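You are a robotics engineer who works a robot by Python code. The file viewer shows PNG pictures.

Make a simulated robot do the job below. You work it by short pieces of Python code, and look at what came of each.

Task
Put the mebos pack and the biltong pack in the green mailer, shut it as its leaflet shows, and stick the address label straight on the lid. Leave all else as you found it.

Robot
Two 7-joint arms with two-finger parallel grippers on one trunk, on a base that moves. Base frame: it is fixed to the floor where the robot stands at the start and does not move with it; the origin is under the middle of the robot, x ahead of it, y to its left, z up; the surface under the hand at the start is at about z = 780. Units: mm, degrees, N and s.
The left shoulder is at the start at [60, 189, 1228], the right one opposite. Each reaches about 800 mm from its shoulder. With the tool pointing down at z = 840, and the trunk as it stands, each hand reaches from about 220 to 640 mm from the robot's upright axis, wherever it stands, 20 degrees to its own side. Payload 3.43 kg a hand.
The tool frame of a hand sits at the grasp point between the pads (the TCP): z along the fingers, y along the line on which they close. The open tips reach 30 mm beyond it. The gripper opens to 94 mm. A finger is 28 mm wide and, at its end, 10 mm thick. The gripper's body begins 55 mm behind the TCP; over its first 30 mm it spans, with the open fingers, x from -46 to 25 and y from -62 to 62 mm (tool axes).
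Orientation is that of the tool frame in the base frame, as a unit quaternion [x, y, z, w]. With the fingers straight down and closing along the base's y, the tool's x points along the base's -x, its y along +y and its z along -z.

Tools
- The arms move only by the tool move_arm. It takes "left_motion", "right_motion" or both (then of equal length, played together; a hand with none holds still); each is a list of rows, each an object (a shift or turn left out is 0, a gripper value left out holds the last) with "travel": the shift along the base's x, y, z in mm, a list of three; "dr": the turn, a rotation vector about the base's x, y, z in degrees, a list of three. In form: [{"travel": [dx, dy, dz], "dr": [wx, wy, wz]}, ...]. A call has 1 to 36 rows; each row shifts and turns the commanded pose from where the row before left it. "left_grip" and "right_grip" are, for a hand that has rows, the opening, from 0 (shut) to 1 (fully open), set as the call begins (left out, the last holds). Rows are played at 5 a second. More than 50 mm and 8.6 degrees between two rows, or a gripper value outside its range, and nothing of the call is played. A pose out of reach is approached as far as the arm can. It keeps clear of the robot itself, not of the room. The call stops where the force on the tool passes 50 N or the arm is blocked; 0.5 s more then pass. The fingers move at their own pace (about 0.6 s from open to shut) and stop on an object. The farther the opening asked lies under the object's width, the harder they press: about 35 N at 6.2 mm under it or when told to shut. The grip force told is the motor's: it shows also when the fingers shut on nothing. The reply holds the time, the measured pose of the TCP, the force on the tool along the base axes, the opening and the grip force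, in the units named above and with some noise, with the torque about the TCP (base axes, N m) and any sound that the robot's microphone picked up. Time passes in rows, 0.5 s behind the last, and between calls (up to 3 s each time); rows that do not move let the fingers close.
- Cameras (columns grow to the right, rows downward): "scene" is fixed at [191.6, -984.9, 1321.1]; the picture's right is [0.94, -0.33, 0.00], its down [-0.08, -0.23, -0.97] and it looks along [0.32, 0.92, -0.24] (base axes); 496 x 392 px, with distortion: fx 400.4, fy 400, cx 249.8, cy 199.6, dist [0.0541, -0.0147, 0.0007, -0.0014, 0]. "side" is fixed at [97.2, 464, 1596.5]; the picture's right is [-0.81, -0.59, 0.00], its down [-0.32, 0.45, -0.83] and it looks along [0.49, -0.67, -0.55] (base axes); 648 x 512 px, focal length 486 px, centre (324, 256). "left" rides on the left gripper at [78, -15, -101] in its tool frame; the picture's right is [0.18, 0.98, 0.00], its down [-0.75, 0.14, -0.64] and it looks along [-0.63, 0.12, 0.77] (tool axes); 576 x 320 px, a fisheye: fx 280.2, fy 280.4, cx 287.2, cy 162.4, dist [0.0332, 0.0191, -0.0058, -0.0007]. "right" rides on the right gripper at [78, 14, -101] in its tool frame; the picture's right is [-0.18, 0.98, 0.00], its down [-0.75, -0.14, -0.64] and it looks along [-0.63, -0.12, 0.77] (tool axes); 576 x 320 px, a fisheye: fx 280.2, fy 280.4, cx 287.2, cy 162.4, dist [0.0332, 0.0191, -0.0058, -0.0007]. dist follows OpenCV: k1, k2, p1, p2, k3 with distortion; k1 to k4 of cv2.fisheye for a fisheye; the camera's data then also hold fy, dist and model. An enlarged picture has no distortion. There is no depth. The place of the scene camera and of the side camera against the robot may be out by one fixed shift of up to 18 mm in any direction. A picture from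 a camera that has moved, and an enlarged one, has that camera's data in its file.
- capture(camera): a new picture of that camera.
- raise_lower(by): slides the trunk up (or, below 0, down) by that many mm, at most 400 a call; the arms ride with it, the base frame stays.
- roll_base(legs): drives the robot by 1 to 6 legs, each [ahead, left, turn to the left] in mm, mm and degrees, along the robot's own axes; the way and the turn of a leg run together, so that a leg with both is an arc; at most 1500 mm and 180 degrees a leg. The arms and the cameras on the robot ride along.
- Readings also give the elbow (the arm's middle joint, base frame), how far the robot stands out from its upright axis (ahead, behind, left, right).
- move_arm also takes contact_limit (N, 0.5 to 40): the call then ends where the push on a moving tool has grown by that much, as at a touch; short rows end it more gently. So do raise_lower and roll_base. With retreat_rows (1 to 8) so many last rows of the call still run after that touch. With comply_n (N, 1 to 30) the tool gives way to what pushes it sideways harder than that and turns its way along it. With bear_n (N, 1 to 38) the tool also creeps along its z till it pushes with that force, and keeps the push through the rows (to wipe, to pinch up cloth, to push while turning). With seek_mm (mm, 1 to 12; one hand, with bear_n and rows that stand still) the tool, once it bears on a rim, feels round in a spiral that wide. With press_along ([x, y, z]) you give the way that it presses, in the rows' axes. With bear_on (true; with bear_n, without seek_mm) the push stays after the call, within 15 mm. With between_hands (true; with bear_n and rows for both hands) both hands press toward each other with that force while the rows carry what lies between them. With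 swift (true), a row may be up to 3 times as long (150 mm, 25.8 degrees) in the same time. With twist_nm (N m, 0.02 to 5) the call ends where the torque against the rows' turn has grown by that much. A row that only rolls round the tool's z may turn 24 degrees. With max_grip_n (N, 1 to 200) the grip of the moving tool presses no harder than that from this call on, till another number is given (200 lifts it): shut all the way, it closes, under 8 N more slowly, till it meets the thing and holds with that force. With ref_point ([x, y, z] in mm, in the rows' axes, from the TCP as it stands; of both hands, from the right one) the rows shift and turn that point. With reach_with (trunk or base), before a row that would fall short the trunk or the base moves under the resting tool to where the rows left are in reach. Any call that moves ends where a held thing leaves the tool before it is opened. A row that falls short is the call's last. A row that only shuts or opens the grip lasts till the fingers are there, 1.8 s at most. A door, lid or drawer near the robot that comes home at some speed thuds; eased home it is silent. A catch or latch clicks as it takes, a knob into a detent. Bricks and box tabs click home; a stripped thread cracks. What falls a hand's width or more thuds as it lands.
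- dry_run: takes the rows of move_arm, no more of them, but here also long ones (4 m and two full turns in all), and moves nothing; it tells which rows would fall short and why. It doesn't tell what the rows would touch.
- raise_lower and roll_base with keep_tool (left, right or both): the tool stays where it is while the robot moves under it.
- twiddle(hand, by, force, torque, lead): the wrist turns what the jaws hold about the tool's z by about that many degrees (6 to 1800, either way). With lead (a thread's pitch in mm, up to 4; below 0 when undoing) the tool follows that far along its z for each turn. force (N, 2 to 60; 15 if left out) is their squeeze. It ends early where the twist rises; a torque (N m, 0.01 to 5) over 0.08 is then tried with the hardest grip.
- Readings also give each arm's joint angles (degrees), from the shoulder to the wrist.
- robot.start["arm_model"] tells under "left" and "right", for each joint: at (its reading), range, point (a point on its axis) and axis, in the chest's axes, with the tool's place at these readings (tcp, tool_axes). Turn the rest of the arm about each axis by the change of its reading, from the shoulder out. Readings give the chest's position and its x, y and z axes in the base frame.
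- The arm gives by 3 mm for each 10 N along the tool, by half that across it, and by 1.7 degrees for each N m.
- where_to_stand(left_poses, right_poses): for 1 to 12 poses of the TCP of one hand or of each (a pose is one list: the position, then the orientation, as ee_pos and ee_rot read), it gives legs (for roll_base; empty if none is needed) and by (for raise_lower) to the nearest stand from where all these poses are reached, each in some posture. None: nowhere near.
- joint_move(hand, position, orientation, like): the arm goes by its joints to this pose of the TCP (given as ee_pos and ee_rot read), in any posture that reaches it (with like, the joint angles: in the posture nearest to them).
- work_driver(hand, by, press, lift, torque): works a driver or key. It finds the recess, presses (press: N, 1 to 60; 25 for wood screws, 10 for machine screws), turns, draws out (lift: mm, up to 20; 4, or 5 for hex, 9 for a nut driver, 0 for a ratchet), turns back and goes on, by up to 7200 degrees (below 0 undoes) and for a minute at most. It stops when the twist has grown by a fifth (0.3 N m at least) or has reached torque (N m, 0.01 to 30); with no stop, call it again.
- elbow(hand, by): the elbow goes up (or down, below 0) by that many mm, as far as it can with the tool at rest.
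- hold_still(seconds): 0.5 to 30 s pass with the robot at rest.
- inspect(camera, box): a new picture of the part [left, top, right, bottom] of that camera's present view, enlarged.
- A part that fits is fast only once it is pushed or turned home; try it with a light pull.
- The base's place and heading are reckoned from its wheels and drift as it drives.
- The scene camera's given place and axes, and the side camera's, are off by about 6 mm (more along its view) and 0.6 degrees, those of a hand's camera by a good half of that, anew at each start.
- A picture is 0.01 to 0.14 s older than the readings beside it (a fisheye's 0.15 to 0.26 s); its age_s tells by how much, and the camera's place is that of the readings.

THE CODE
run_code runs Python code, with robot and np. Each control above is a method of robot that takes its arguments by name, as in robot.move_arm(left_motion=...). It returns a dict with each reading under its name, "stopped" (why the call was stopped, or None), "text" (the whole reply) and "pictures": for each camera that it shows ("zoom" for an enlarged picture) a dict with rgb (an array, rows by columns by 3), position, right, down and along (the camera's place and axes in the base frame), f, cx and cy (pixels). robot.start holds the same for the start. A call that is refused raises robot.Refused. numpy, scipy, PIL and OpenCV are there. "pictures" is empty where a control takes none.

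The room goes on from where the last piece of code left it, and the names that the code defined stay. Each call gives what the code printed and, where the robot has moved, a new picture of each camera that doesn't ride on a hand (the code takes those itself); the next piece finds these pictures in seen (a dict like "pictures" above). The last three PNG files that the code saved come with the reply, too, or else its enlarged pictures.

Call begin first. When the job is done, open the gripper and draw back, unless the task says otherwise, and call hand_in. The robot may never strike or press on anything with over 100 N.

Request:
begin()

```text
The code runs in /workdir/runs/start0.
clock: 0.0
left_ee_pos: [414.0, 26.4, 1045.5]
left_ee_rot: [0.0, 1.0, 0.0, -0.002]
left_force: [0.7, 0.1, 0.0]
left_moment: [0.02, 0.0, 0.02]
left_gripper_width: 93.9
left_gripper_force: 0.0
left_joint angles: [-24.7, 26.8, 18.2, 101.4, 0.0, 33.6, 24.7]
left_elbow: [249.7, 101.4, 1454.5]
right_ee_pos: [339.6, -238.2, 1042.6]
right_ee_rot: [0.0, 1.0, 0.0, -0.001]
right_force: [0.2, 1.0, 1.1]
right_moment: [-0.01, -0.05, 0.0]
right_gripper_width: 93.8
right_gripper_force: 0.1
right_joint angles: [9.9, 12.7, 23.0, 124.2, 0.0, 20.1, -9.9]
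right_elbow: [215.5, -218.6, 1491.1]
trunk travel left (down, up): [-800.0, 190.0]
robot x, y, heading: [-1.2, -1.4, 0.3]
stands out: [466.0, 230.0, 275.0, 300.0]
chest position: [2.4, -0.4, 1227.7]
chest axes: [[1.0, 0.0, -0.0014], [0.0, 1.0, 0.0006], [0.0014, -0.0006, 1.0]]
at 0 s; pictures: scene, side
```

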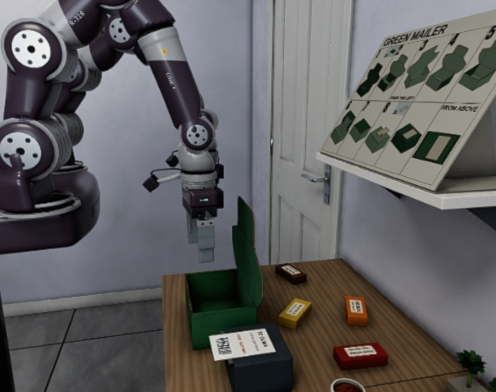

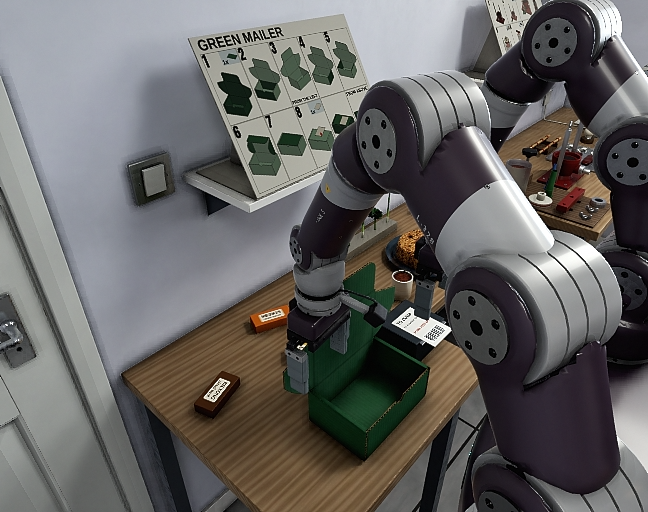

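```python
from PIL import Image
import cv2, json
print(robot.start.keys())
print(robot.start["arm_model"])
def save(p,name,s=1):
    im=Image.fromarray(p['rgb'])
    if s!=1: im=im.resize((int(im.width*s),int(im.height*s)),Image.LANCZOS)
    im.save(name)
r=robot.inspect(camera="scene",box=[310,10,496,200]); print(r['text']); save(r['pictures']['zoom'],'a.png')
r=robot.inspect(camera="side",box=[180,10,380,210]); save(r['pictures']['zoom'],'b.png')
L=robot.capture(camera="left")['pictures']['left'];R=robot.capture(camera="right")['pictures']['right']
Image.fromarray(np.vstack([L['rgb'],R['rgb']])).resize((1152,1280),Image.LANCZOS).save('c.png')
print({k:v for k,v in L.items() if k!='rgb'})
```

```text
dict_keys(['stopped', 'text', 'clock', 'left_ee_pos', 'left_ee_rot', 'left_force', 'left_moment', 'left_gripper_width', 'left_gripper_force', 'left_joint angles', 'left_elbow', 'right_ee_pos', 'right_ee_rot', 'right_force', 'right_moment', 'right_gripper_width', 'right_gripper_force', 'right_joint angles', 'right_elbow', 'trunk travel left (down, up)', 'robot x, y, heading', 'stands out', 'chest position', 'chest axes', 'pictures', 'arm_model'])
{'left': {'at': [-24.72, 26.8, 18.19, 101.39, -0.02, 33.59, 24.73], 'range': [[-129.0, 129.0], [-18.0, 155.0], [-26.0, 95.0], [2.0, 147.0], [-164.0, 164.0], [-115.0, 55.0], [-172.0, 172.0]], 'point': [[58.4, 189.5, -99.6], [58.3, 189.6, 0.4], [123.1, 159.8, 142.2], [247.2, 102.6, 230.1], [317.1, 70.5, 177.4], [409.8, 27.8, 24.4], [409.9, 27.8, -45.6]], 'axis': [[-0.0014, 0.0006, 1.0], [0.4181, 0.9084, 0.0], [0.4181, 0.9084, 0.0], [0.4181, 0.9084, 0.0], [-0.504, 0.232, 0.832], [0.4184, 0.9083, 0.0002], [-0.0018, 0.0006, 1.0]], 'slides': [False, False, False, False, False, False, False], 'tcp': [410.1, 27.7, -180.6], 'tool_axes': [[-1.0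, 0.0001, -0.0018], [0.0001, 1.0, -0.0006], [0.0018, -0.0006, -1.0]]}, 'right': {'at': [9.87, 12.73, 23.0, 124.16, 0.01, 20.09, -9.88], 'range': [[-129.0, 129.0], [-18.0, 155.0], [-26.0, 95.0], [2.0, 147.0], [-164.0, 164.0], [-115.0, 55.0], [-172.0, 172.0]], 'point': [[58.4, -188.1, -99.4], [58.3, -188.1, 0.6], [92.5, -194.0, 155.5], [211.4, -214.6, 264.3], [272.9, -225.3, 195.1], [335.5, -236.3, 22.4], [335.6, -236.3, -47.6]], 'axis': [[0.0014, -0.0006, -1.0], [0.1713, 0.9852, -0.0004], [0.1713, 0.9852, -0.0004], [0.1713, 0.9852, -0.0004], [0.3401, -0.0595, -0.9385], [0.1714, 0.9852, -0.0003], [0.0018, -0.0007, -1.0]], 'slides': [False, False, False, False, False, False, False], 'tcp': [335.8, -236.4, -182.6], 'tool_axes': [[-1.0, -0.0001, -0.0018], [-0.0001, 1.0, -0.0007], [0.0018, -0.0007, -1.0]]}}
2.06 times; it has an f, cx and cy of its own
{'position': array([ 335.2,   13.5, 1145.1]), 'right': array([-1.845e-01,  9.828e-01,  9.000e-04]), 'down': array([0.7536, 0.1409, 0.642 ]), 'along': array([ 0.6309,  0.1192, -0.7666]), 'f': 280.2, 'cx': 287.2, 'cy': 162.4, 'fy': 280.4, 'dist': array([ 0.0332,  0.0191, -0.0058, -0.0007]), 'model': 'fisheye', 'age_s': 0.179}
at 0 s; pictures: a.png, b.png, c.png
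```

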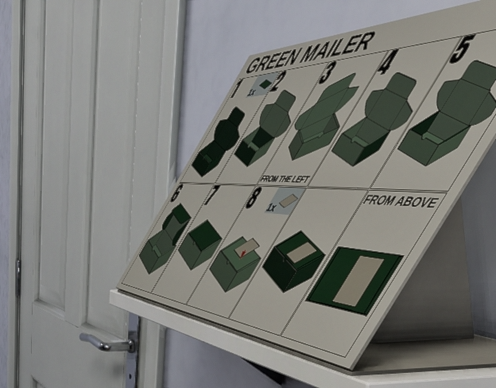

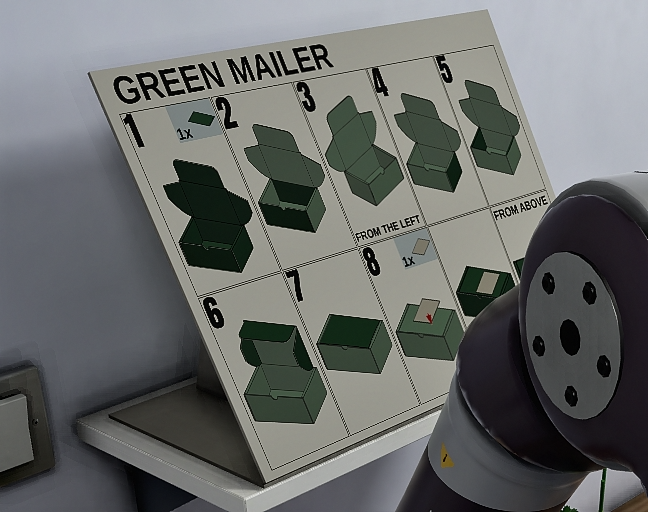

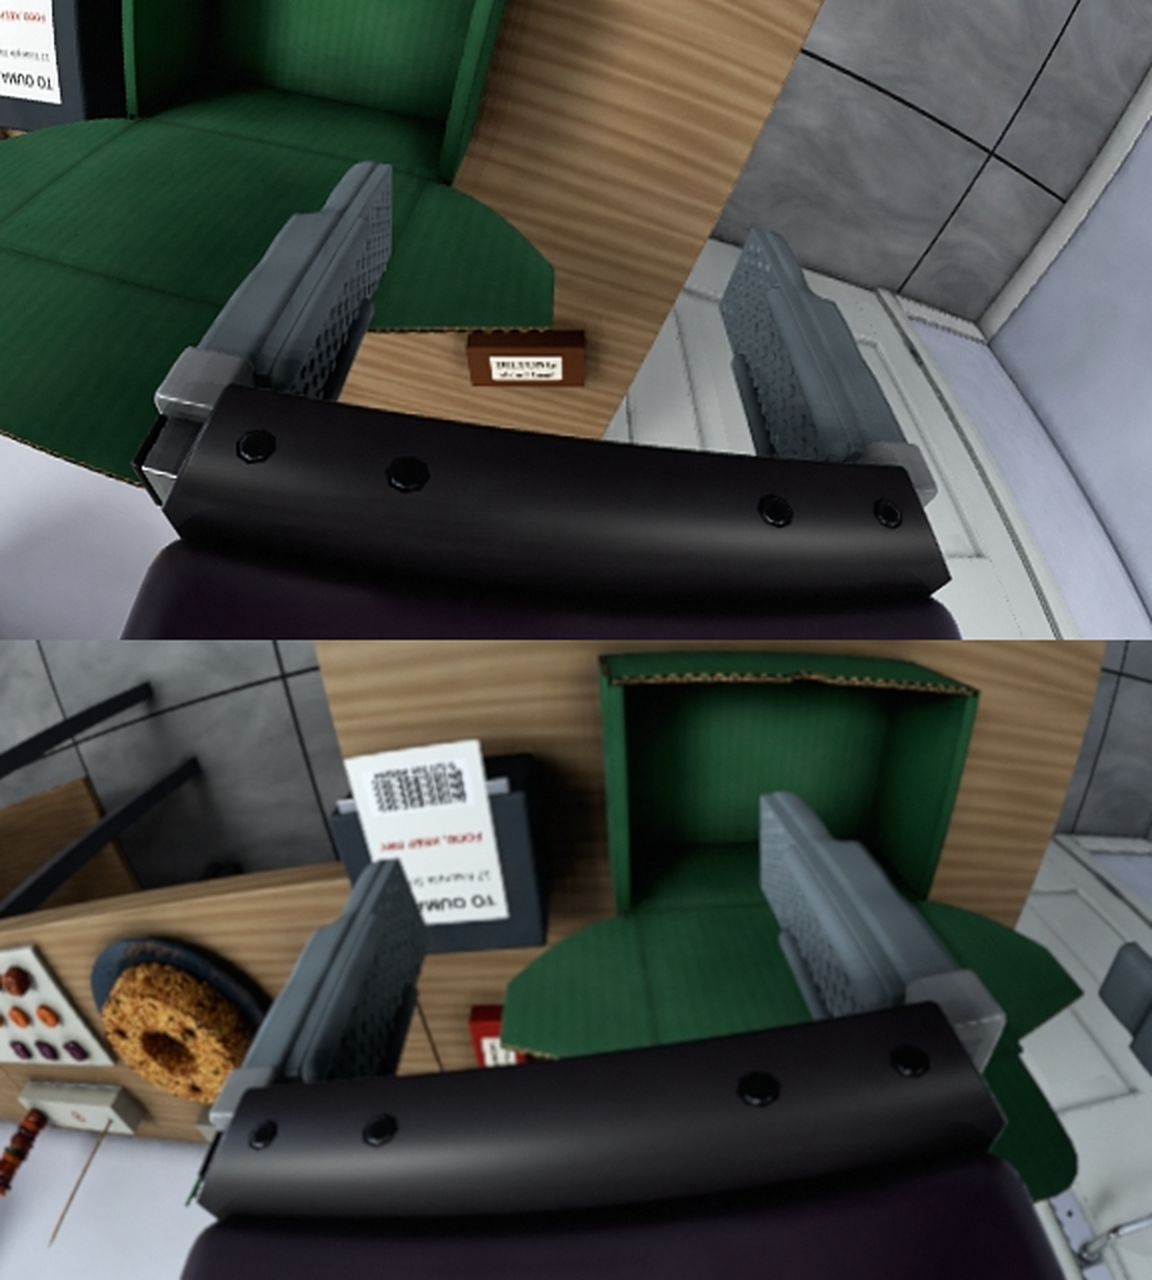

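```python
r=robot.inspect(camera="side",box=[215,30,295,100]); save(r['pictures']['zoom'],'a.png',1.5)
r=robot.inspect(camera="side",box=[280,25,365,100]); save(r['pictures']['zoom'],'b.png',1.5)
r=robot.inspect(camera="side",box=[235,95,345,185]); save(r['pictures']['zoom'],'c.png',1.5)
```

```text
at 0 s; pictures: a.png, b.png, c.png
```

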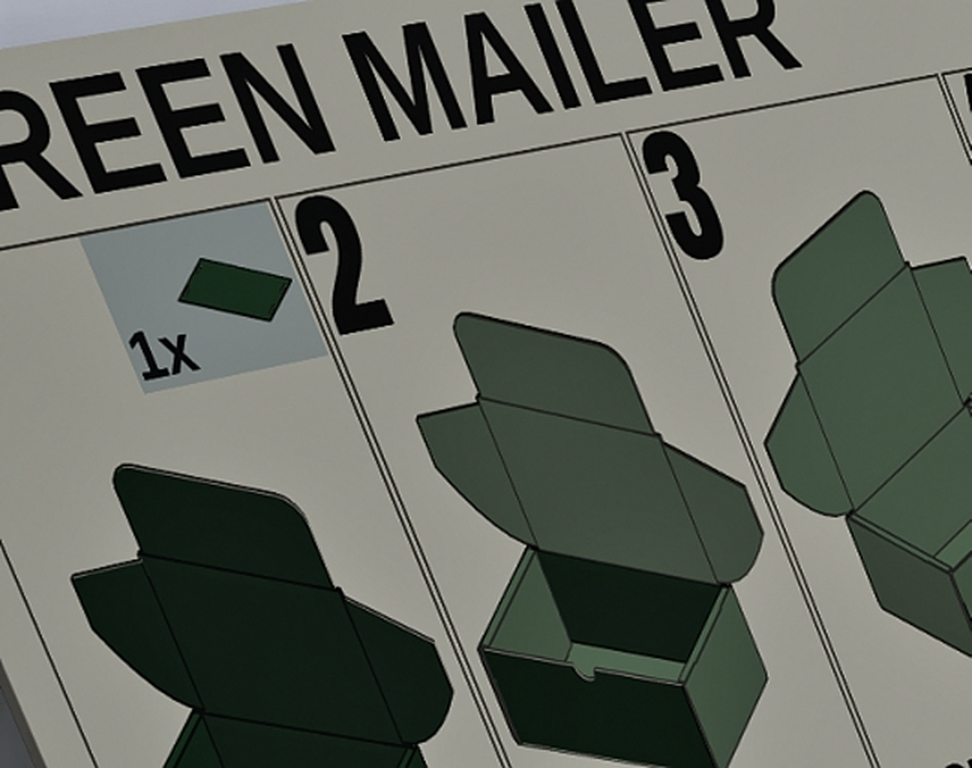

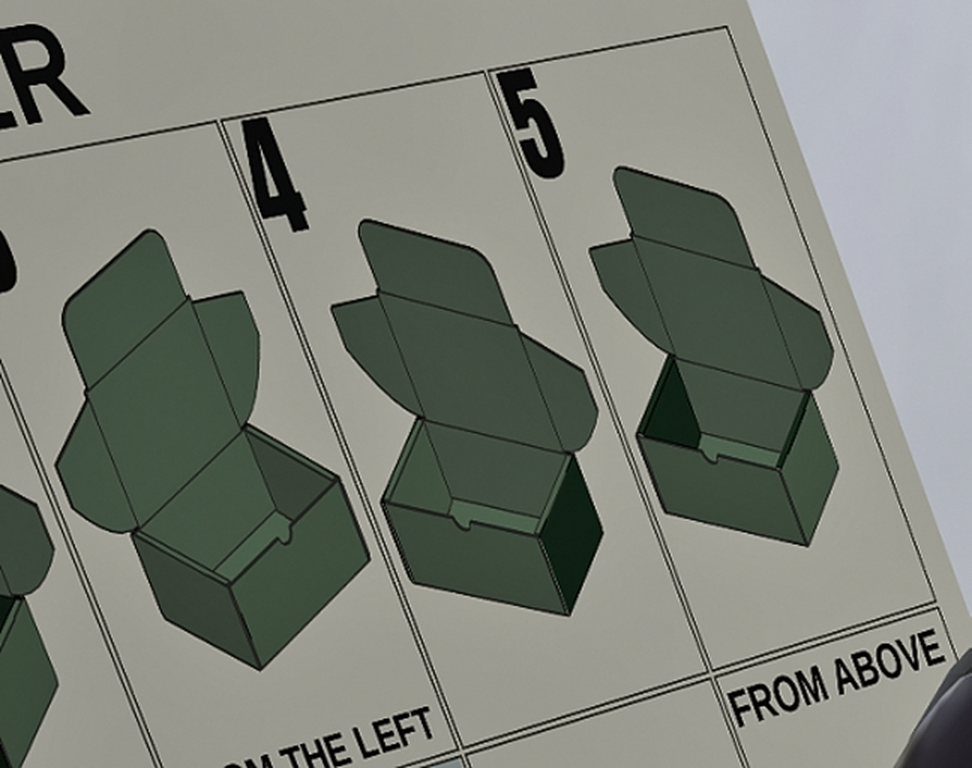

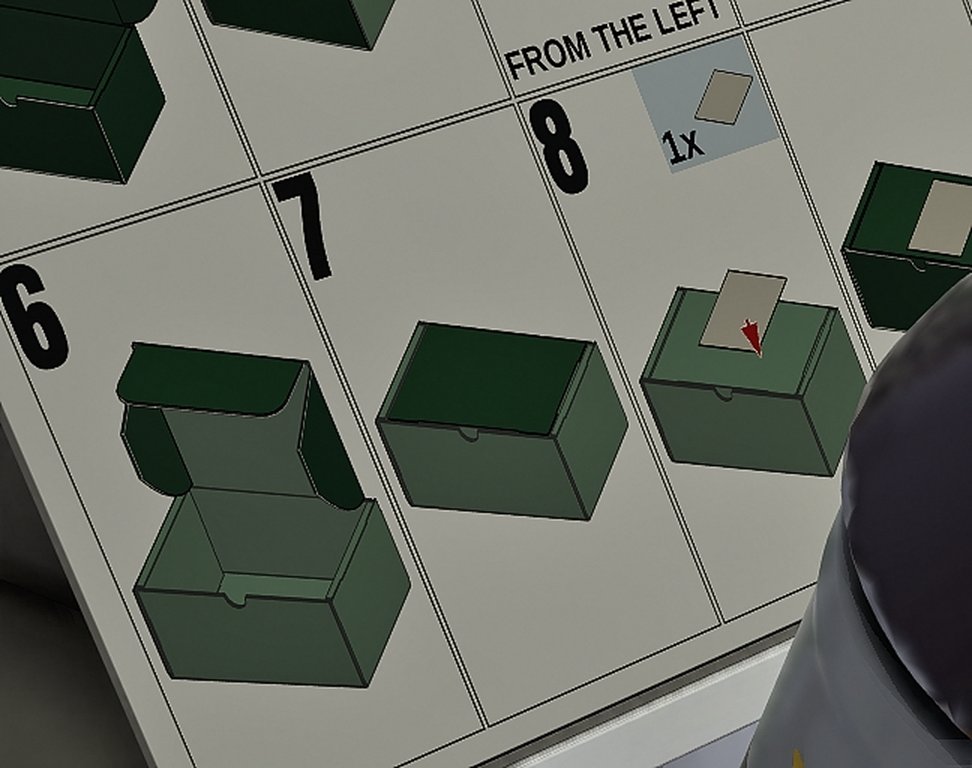

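```python
r=robot.inspect(camera="scene",box=[355,95,475,185]); save(r['pictures']['zoom'],'a.png',2)
r=robot.inspect(camera="scene",box=[160,185,410,392]); save(r['pictures']['zoom'],'b.png',2)
r=robot.inspect(camera="side",box=[180,250,470,480]); save(r['pictures']['zoom'],'c.png',1.7)
```

```text
at 0 s; pictures: a.png, b.png, c.png
```

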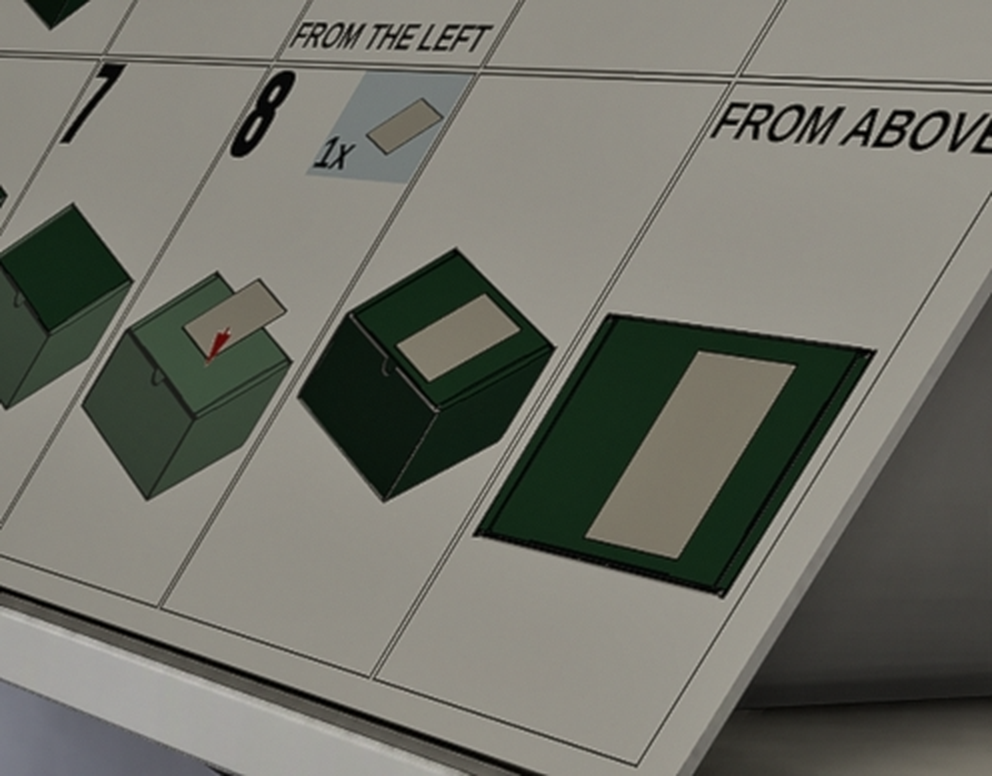

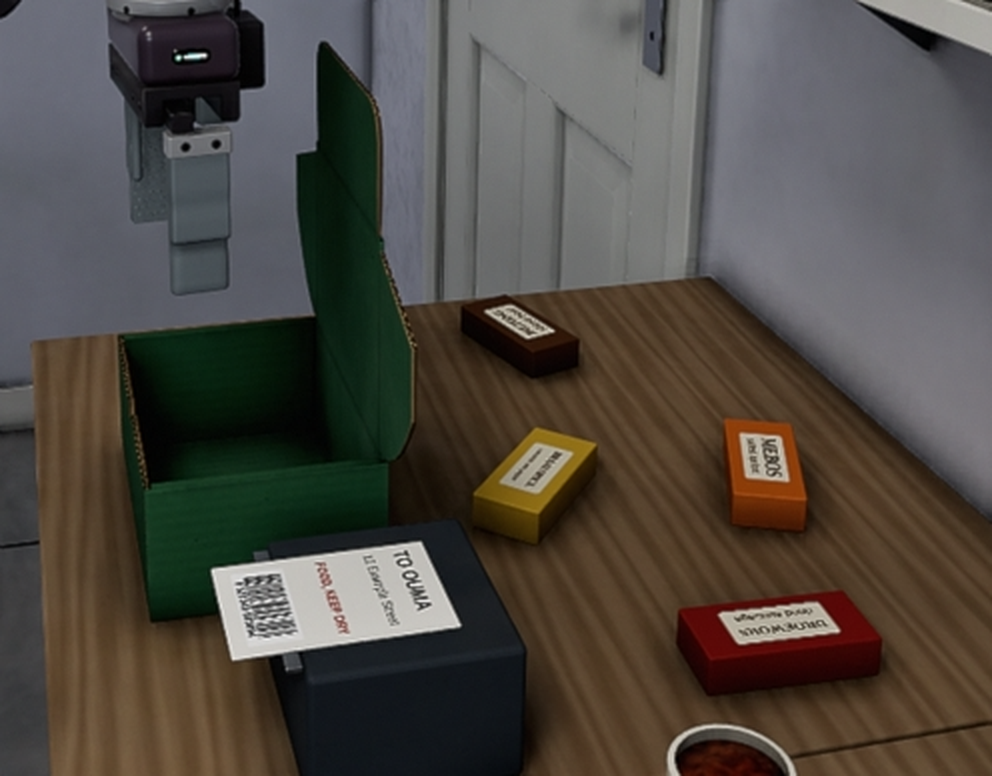

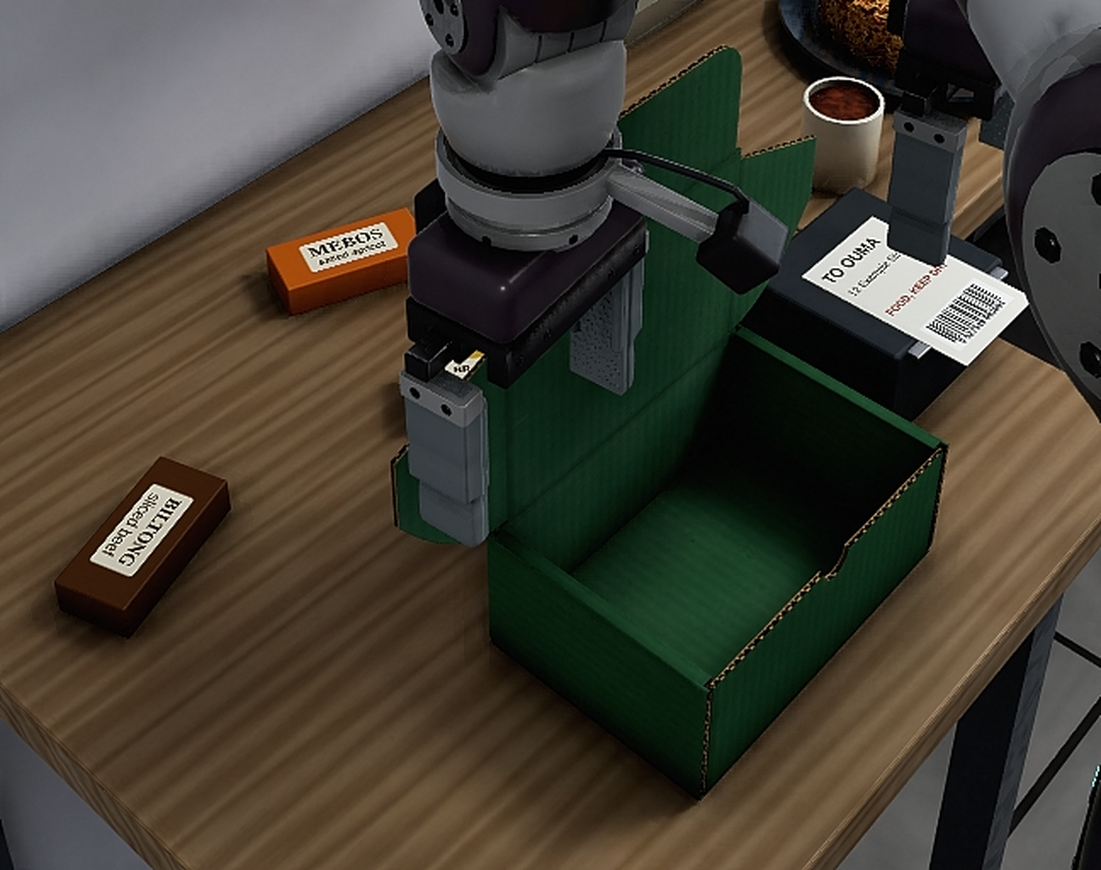

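```python
from scipy.spatial.transform import Rotation as Rot
np.set_printoptions(precision=1,suppress=True)
def ray(p,u,v,s=1):
    u=(u+0.5)/s-0.5; v=(v+0.5)/s-0.5
    fx=p['f']; fy=p.get('fy',fx)
    K=np.array([[fx,0,p['cx']],[0,fy,p['cy']],[0,0,1.]])
    pt=np.array([[[u,v]]],float)
    if p.get('model')=='fisheye':
        x,y=cv2.fisheye.undistortPoints(pt,K,np.array(p['dist'],float))[0,0]
    elif p.get('dist') is not None:
        x,y=cv2.undistortPoints(pt,K,np.array(p['dist'],float))[0,0]
    else:
        x,y=(u-p['cx'])/fx,(v-p['cy'])/fy
    d=x*np.array(p['right'])+y*np.array(p['down'])+np.array(p['along'])
    return np.array(p['position'],float),d/np.linalg.norm(d)
def onz(p,u,v,z,s=1):
    o,d=ray(p,u,v,s); return o+d*(z-o[2])/d[2]
def onpl(p,u,v,p0,n,s=1):
    o,d=ray(p,u,v,s); n=np.array(n,float); return o+d*((np.array(p0)-o)@n)/(d@n)
def tri(*rays):
    A=np.zeros((3,3));b=np.zeros(3)
    for o,d in rays:
        M=np.eye(3)-np.outer(d,d);A+=M;b+=M@o
    X=np.linalg.solve(A,b)
    return X,[round(float(np.linalg.norm(np.cross(X-o,d))),1) for o,d in rays]
def proj(p,X,s=1):
    X=np.atleast_2d(np.array(X,float))-np.array(p['position'])
    C=np.stack([X@np.array(p['right']),X@np.array(p['down']),X@np.array(p['along'])],1)
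    fx=p['f']; fy=p.get('fy',fx)
    K=np.array([[fx,0,p['cx']],[0,fy,p['cy']],[0,0,1.]])
    if p.get('model')=='fisheye':
        uv=cv2.fisheye.projectPoints(C[None],np.zeros(3),np.zeros(3),K,np.array(p['dist'],float))[0][0]
    elif p.get('dist') is not None:
        uv=cv2.projectPoints(C,np.zeros(3),np.zeros(3),K,np.array(p['dist'],float))[0][:,0]
    else:
        uv=np.stack([C[:,0]/C[:,2]*fx+p['cx'],C[:,1]/C[:,2]*fy+p['cy']],1)
    return (uv+0.5)*s-0.5
def zoom(cam,box,name=None,s=2):
    p=robot.inspect(camera=cam,box=box)['pictures']['zoom']
    if name: save(p,name,s)
    return p
C0=r['pictures']['zoom']
B0=zoom('scene',[160,185,410,392])
print({k:v for k,v in B0.items() if k!='rgb'})
pts={'front-left top':((123,337),(708,687)),'front-right top':((148,487),(945,447)),'back-right top':((388,462),(745,328)),'back-left top':((316,318),(492,537)),
'label near-right':((232,659),(1028,299)),'label near-left':((212,568),(966,364)),'label far-left':((421,542),(803,275)),'label far-right':((461,626),(876,217)),
'wing R tip':((413,345),(815,140)),'meb':((726,420),(287,287)),'meb2':((790,421),(266,247)),'bil':((461,309),(128,610)),'bil2':((579,340),(162,457)),'bil3':((531,351),(229,481)),'bil4':((506,296),(55,584))}
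for k,(a,b) in pts.items():
    print(k,*tri(ray(B0,*a,2),ray(C0,*b,1.7)))
```

```text
{'position': array([ 191.6, -984.9, 1321.1]), 'right': array([ 0.9, -0.3,  0. ]), 'down': array([-0.1, -0.2, -1. ]), 'along': array([ 0.3,  0.9, -0.2]), 'f': 758.4, 'cx': 181.9, 'cy': 27.6, 'age_s': 0.068}
front-left top [353.7 -11.7 879.4] [0.9, 0.9]
front-right top [ 331.5 -212.2  877.3] [0.2, 0.2]
back-right top [ 467.  -230.9  876.2] [3.0, 3.0]
back-left top [488.8 -24.2 878.4] [2.1, 2.1]
label near-right [ 345.1 -359.6  863.9] [2.9, 2.9]
label near-left [ 351.7 -286.   866.6] [1.3, 1.3]
label far-left [ 464.2 -298.8  866.1] [0.3, 0.3]
label far-right [ 455.5 -374.5  864.9] [0.2, 0.2]
wing R tip [ 461.3 -287.8  976.5] [1.5, 1.5]
meb [ 750.4 -150.7  815.7] [2.0, 2.0]
meb2 [ 788.1 -170.8  817.4] [3.2, 3.2]
bil [646.2  83.5 817.8] [3.3, 3.3]
bil2 [710.1  -2.3 817.4] [3.6, 3.6]
bil3 [665.1 -10.5 818.9] [3.2, 3.2]
bil4 [690.7  94.2 818.1] [4.3, 4.3]
at 0 s; pictures: 012_zoom.png
```

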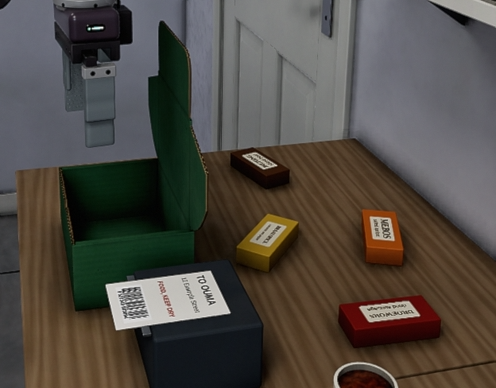

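```python
A=zoom('scene',[170,180,260,280],'a.png',2)
B=zoom('side',[270,290,370,400],'b.png',1.5)
C=zoom('side',[0,0,648,512],'c.png',1.7)
S0=robot.start['pictures']
for k,(a,b) in {'shelf far-left corner':((316,153),(184,172)),'shelf near right':((438,197),(250,204)),'leaf TL':((385,37),(187,38)),'table corner back-left':((340,258),(122,375))}.items():
    print(k,*tri(ray(S0['scene'],*a),ray(S0['side'],*b)))
print(robot.where_to_stand(right_poses=[[755,-205,800,0,1,0,0]])['text'])
print(robot.where_to_stand(left_poses=[[678,41,800,0,1,0,0]])['text'])
```

```text
shelf far-left corner [ 736.2  -21.  1218.4] [39.6, 39.6]
shelf near right [ 871.4 -282.6 1081.3] [30.2, 30.2]
leaf TL [ 823.8 -132.6 1455.2] [8.0, 8.0]
table corner back-left [898.5 121.3 795.5] [6.2, 6.2]
legs: [[150.0, -75.0, 0.0], [0.0, 0.0, 30.0]]
by: -100.0
legs: [[150.0, -75.0, 0.0], [0.0, 0.0, -15.0]]
by: 0.0
at 0 s; pictures: scene, side, a.png, b.png, c.png
```

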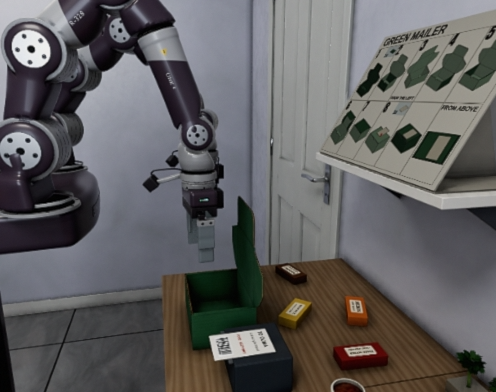

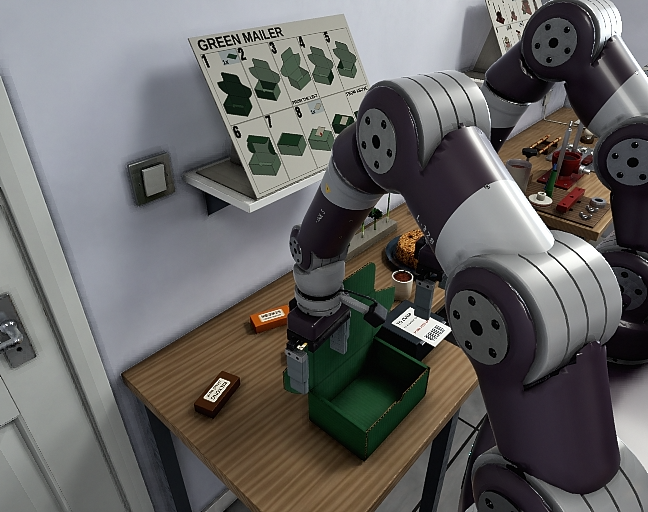

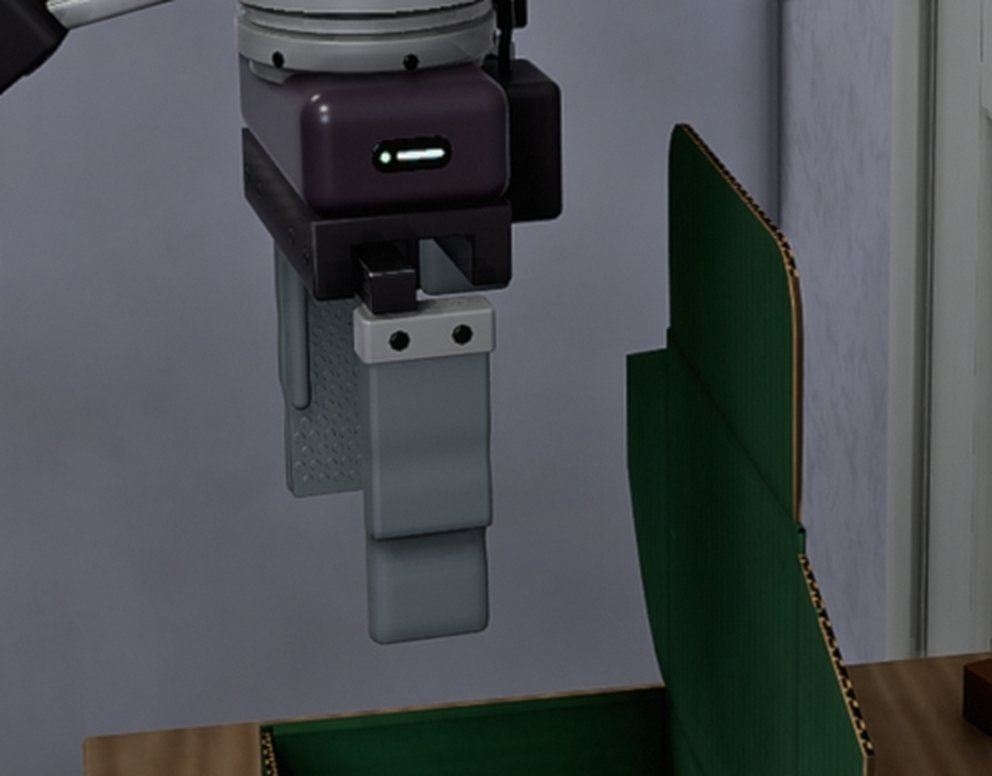

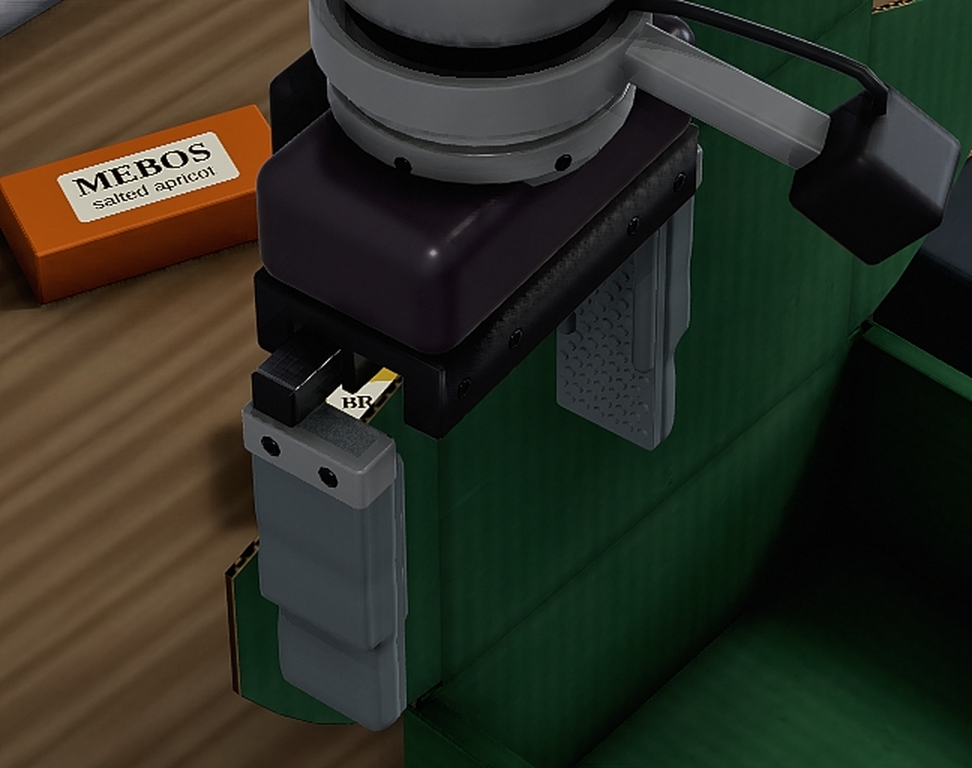

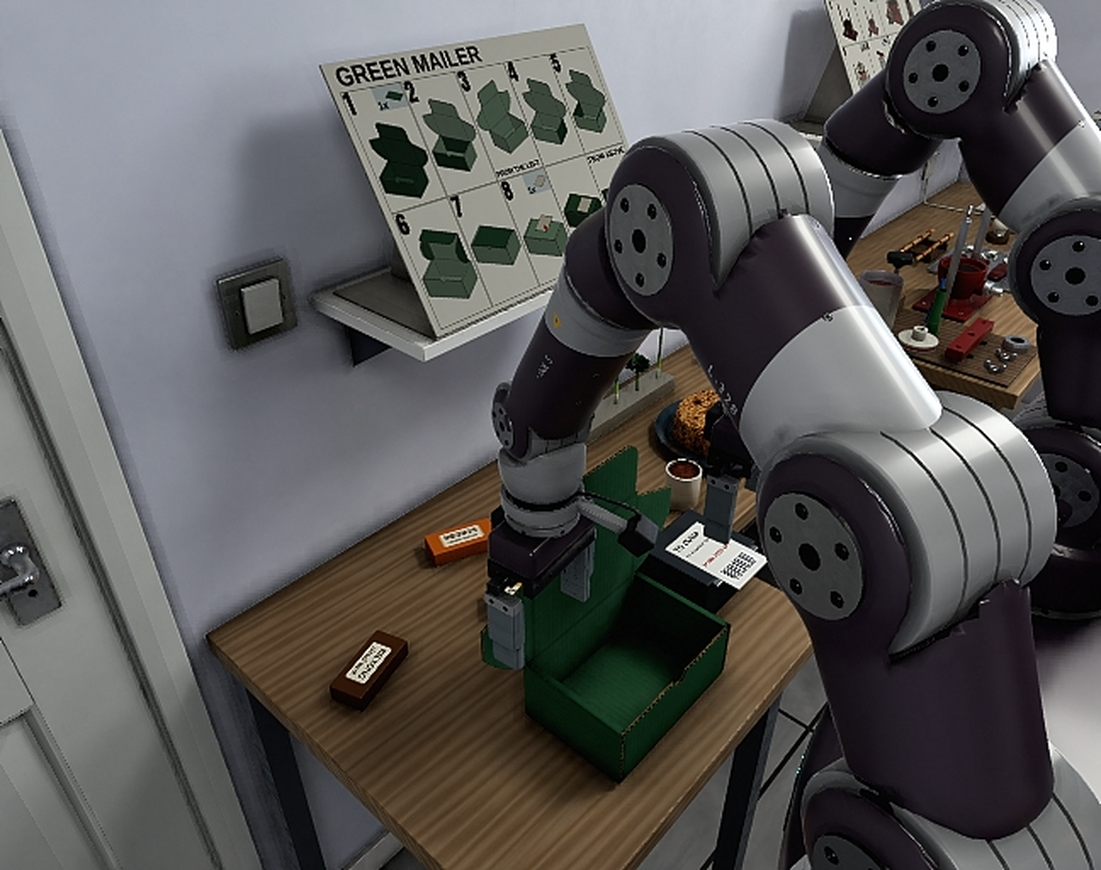

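```python
print(proj(A,[[325.6,-295,1012.6],[353.6,-295,1012.6],[325.6,-191.2,1012.6]],2), 'obs (372,644) (488,630) (293,497)')
print(proj(B,[[400,83.4,1015.5],[428,83.4,1015.5],[400,-20.6,1015.5],[428,-20.6,1015.5]],1.5),'obs (378,730) (283,680) (652,450) (558,403)')
print(onpl(A,372,644,[0,-295,0],[0,1,0],2),onpl(A,488,630,[0,-295,0],[0,1,0],2))
print(onpl(B,652,450,[0,-20.6,0],[0,1,0],1.5),onpl(B,558,403,[0,-20.6,0],[0,1,0],1.5))
print('shelf front-left',tri(ray(S0['scene'],316,153),ray(C,424,347,1.7)))
print('shelf back-left',onz(C,310,297,1195,1.7))
print('shelf front-right',onz(S0['scene'],438,197,1195))
print('table front-left',onz(S0['scene'],163,275,790),'back-left',onz(S0['scene'],340,258,790))
for pose in ([[700,41,800]],):
    pass
print(robot.dry_run(left_motion=[{'travel':[264,15,0]},{'travel':[0,0,-245]}])['text'])
print(robot.dry_run(right_motion=[{'travel':[415,33,0]},{'travel':[0,0,-245]}])['text'])
```

```text
[[346.8 701.7]
 [460.1 686.1]
 [268.  553.2]] obs (372,644) (488,630) (293,497)
[[417.8 777.6]
 [315.6 717. ]
 [687.7 490.4]
 [589.8 439.9]] obs (378,730) (283,680) (652,450) (558,403)
[ 332.2 -295.  1026.5] [ 360.9 -295.  1026.2]
[ 410.3  -20.6 1022.6] [ 437.3  -20.6 1022.2]
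shelf front-left (array([ 675.1,  -95.9, 1190.5]), [3.7, 3.7])
shelf back-left [ 859.5  -99.2 1195. ]
shelf front-right [ 601.5 -572.8 1195. ]
table front-left [319.6 203.6 790. ] back-left [916.4 141.8 790. ]
left hand would fall short: row 1, 2 (row 1: joint 6 at its end (1 is at the shoulder); short by 112.0 mm and 0.0 degrees; no clear posture reaches the last pose from here; it does with the base 100.0 mm ahead and 0.0 to the left and the trunk moved by -150.0; with reach_with the robot looks for a place from which the rows are in reach)
right hand would fall short: row 1, 2 (row 1: joint 6 at its end (1 is at the shoulder); short by 167.0 mm and 0.0 degrees; no clear posture reaches the last pose from here; it does with the base 200.0 mm ahead and 0.0 to the left; with reach_with the robot looks for a place from which the rows are in reach)
at 0 s; pictures: scene, side
```

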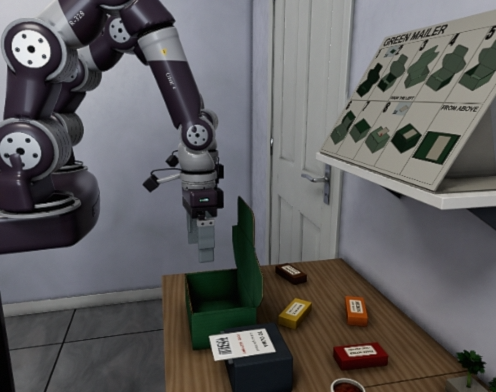

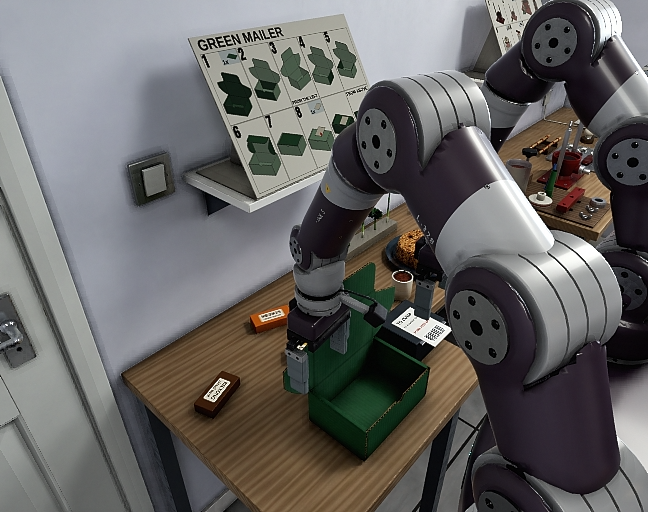

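```python
OFF=np.array([7.5,4,12.])
def fx(p):
    q=dict(p); q['position']=np.array(p['position'],float)-OFF; return q
AM=robot.start['arm_model']
def fk(hand,q,chest=None,cR=None):
    m=AM[hand]; R=np.eye(3); t=np.zeros(3); P=[]
    for i in range(7):
        p=np.array(m['point'][i]); a=np.array(m['axis'][i]); a=a/np.linalg.norm(a)
        P.append(R@p+t)
        Ri=Rot.from_rotvec(a*np.radians(q[i]-m['at'][i])).as_matrix()
        t=R@(p-Ri@p)+t; R=R@Ri
    tcp=R@np.array(m['tcp'])+t; Rt=R@np.array(m['tool_axes']).T
    P=np.array(P+[tcp])
    if chest is not None:
        if cR is None: cR=np.eye(3)
        P=P@cR.T+chest; Rt=cR@Rt
    return P,Rt
ST=dict(robot.start)
def upd(r):
    for k,v in r.items():
        if k not in('pictures',): ST[k]=v
    return r
def pos(h): return np.array(ST[h+'_ee_pos'],float)
def rot(h): return Rot.from_quat(ST[h+'_ee_rot'])
def armpts(h): return fk(h,ST[h+'_joint angles'],np.array(ST['chest position']),np.array(ST['chest axes']).T)[0]
def ori(z,x):
    z=np.array(z,float);z/=np.linalg.norm(z);x=np.array(x,float);x=x-z*(x@z);x/=np.linalg.norm(x)
    return Rot.from_matrix(np.stack([x,np.cross(z,x),z],1))
def down(yaw,pitch=0):
    # yaw about z from default; pitch>0: fingers lean away from the camera side (forward)
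    return Rot.from_euler('z',yaw,degrees=True)*Rot.from_euler('y',-pitch,degrees=True)*Rot.from_quat([0,1,0,0])
def rows_between(p0,R0,p1,R1,step=30,astep=7,n=None):
    d=np.array(p1,float)-p0; w=(R1*R0.inv()).as_rotvec(degrees=True)
    if n is None: n=int(max(1,np.ceil(np.linalg.norm(d)/step),np.ceil(np.linalg.norm(w)/astep)))
    return [{'travel':[float(x) for x in d/n],'dr':[float(x) for x in w/n]} for _ in range(n)]
def path_rows(h,way,step=30,astep=7):
    p,R=pos(h),rot(h); rows=[]
    for w in way:
        p1=p if w[0] is None else np.array(w[0],float); R1=R if (len(w)<2 or w[1] is None) else w[1]
        rows+=rows_between(p,R,p1,R1,step,astep); p,R=p1,R1
    return rows
def show(r,hs):
    for h in hs:
        M=rot(h).as_matrix()
        print(h,'pos',pos(h),'z',np.round(M[:,2],2).tolist(),'x',np.round(M[:,0],2).tolist(),'F',r[h+'_force'],'w',r[h+'_gripper_width'],'gf',r[h+'_gripper_force'],'q',r[h+'_joint angles'])
    keys=[l for l in r['text'].split('\n') if not any(l.startswith(s) for s in('left_','right_','clock','trunk travel','robot x','stands out','chest'))]
    print('  stopped:',r['stopped'],'|',' / '.join(keys)[:400],'| chest z',r['chest position'][2])
def go(h,*way,grip=None,step=30,astep=7,quiet=False,**kw):
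    rows=path_rows(h,way,step,astep); r=None
    for i in range(0,len(rows),36):
        a={h+'_motion':rows[i:i+36]}
        if grip is not None: a[h+'_grip']=grip
        r=upd(robot.move_arm(**a,**kw))
        if r['stopped']: break
    if not quiet or r['stopped']: show(r,[h])
    return r
def grip(h,g,n=1,**kw):
    r=upd(robot.move_arm(**{h+'_motion':[{'travel':[0,0,0]}]*n,h+'_grip':g},**kw)); show(r,[h]); return r
def dry(h,*way):
    p,R=pos(h),rot(h); rows=[]
    for w in way:
        p1=p if w[0] is None else np.array(w[0],float); R1=R if (len(w)<2 or w[1] is None) else w[1]
        rows+=rows_between(p,R,p1,R1,n=1); p,R=p1,R1
    r=robot.dry_run(**{h+'_motion':rows}); print(r['text']); return r
def cap(c,name=None,s=2):
    p=robot.capture(camera=c)['pictures'][c]
    if name: save(p,name,s)
    return p
print(armpts('left')); print(armpts('right'))
r=dry('left',([480,120,1100],down(0,20))); print(r.keys())
```

```text
[[  60.7  189.2 1128.1]
 [  60.7  189.2 1228.1]
 [ 125.7  159.3 1369.8]
 [ 250.   102.1 1457.5]
 [ 319.8   70.1 1404.6]
 [ 412.2   27.5 1251.5]
 [ 412.2   27.6 1181.5]
 [ 412.1   27.6 1046.5]]
[[  60.7 -188.4 1128.1]
 [  60.7 -188.5 1228.1]
 [  95.  -194.5 1383. ]
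 [ 214.  -215.2 1491.7]
 [ 275.4 -225.9 1422.4]
 [ 337.7 -236.8 1249.5]
 [ 337.7 -236.8 1179.5]
 [ 337.7 -236.8 1044.5]]
every row is in reach
dict_keys(['stopped', 'text', 'every row is in reach', 'pictures'])
at 0 s; pictures: scene, side
```

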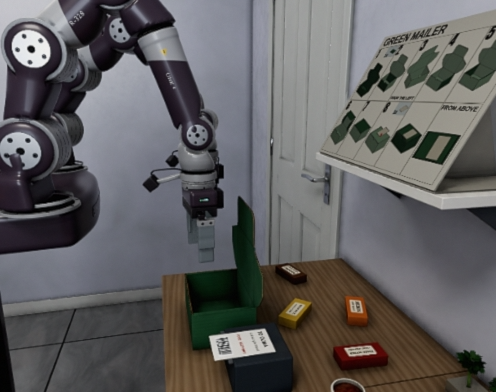

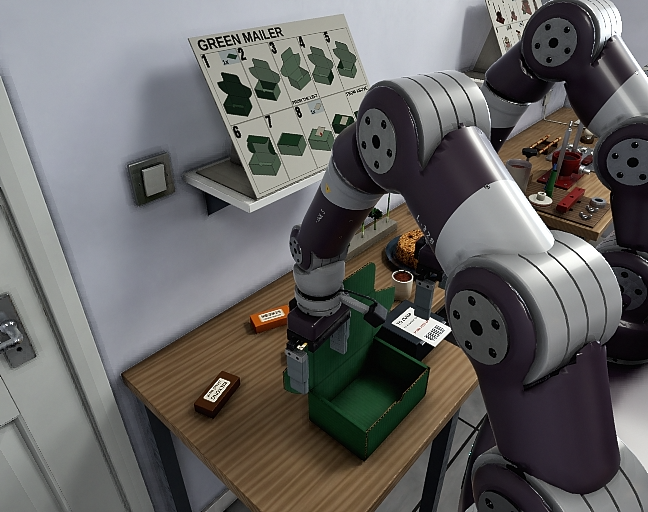

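```python
go('left',([414,140,1060],down(0)),([470,170,1060],down(-45,12)))
L1=cap('left','a.png')
```

```text
left pos [ 466.9  170.4 1060.1] z [0.15, -0.15, -0.98] x [-0.69, 0.69, -0.21] F [0.2, -0.6, 0.4] w 93.9 gf 0.0 q [1.8, 21.4, 22.7, 101.6, 19.8, 26.9, -63.8]
  stopped: None | left joints allow a turn about the tool's z of: [110.0, -230.0] | chest z 1227.8
at 3 s; pictures: scene, side, a.png
```

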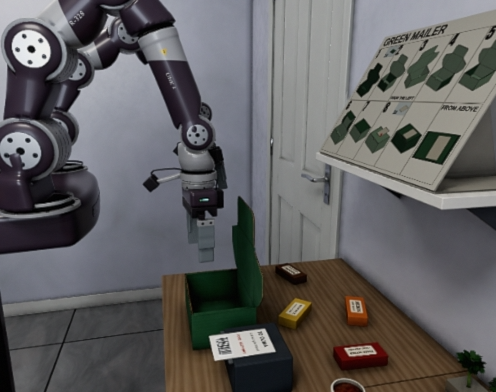

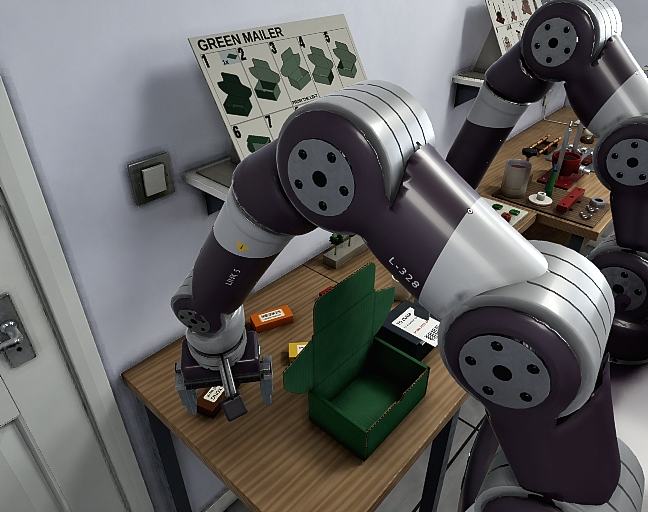

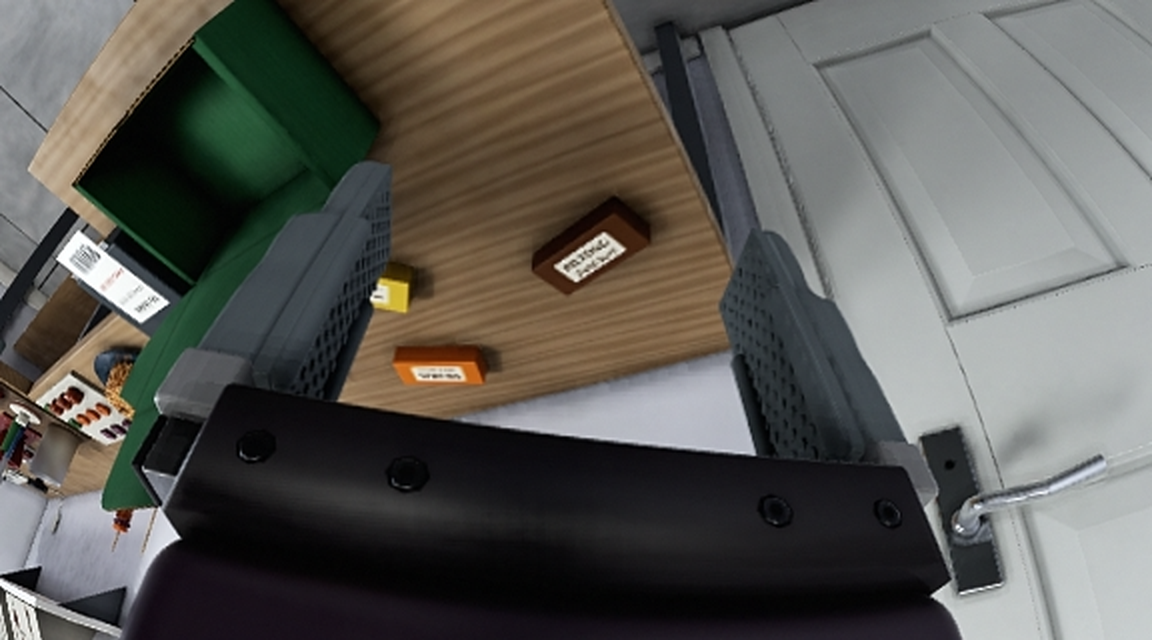

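```python
Z1=fx(zoom('side',[240,250,460,470],'a.png',1.7))
Z2=fx(zoom('scene',[175,185,400,385],'b.png',2.2))
Z3=zoom('left',[170,80,350,210],'c.png',2)
```

```text
at 3 s; pictures: a.png, b.png, c.png
```

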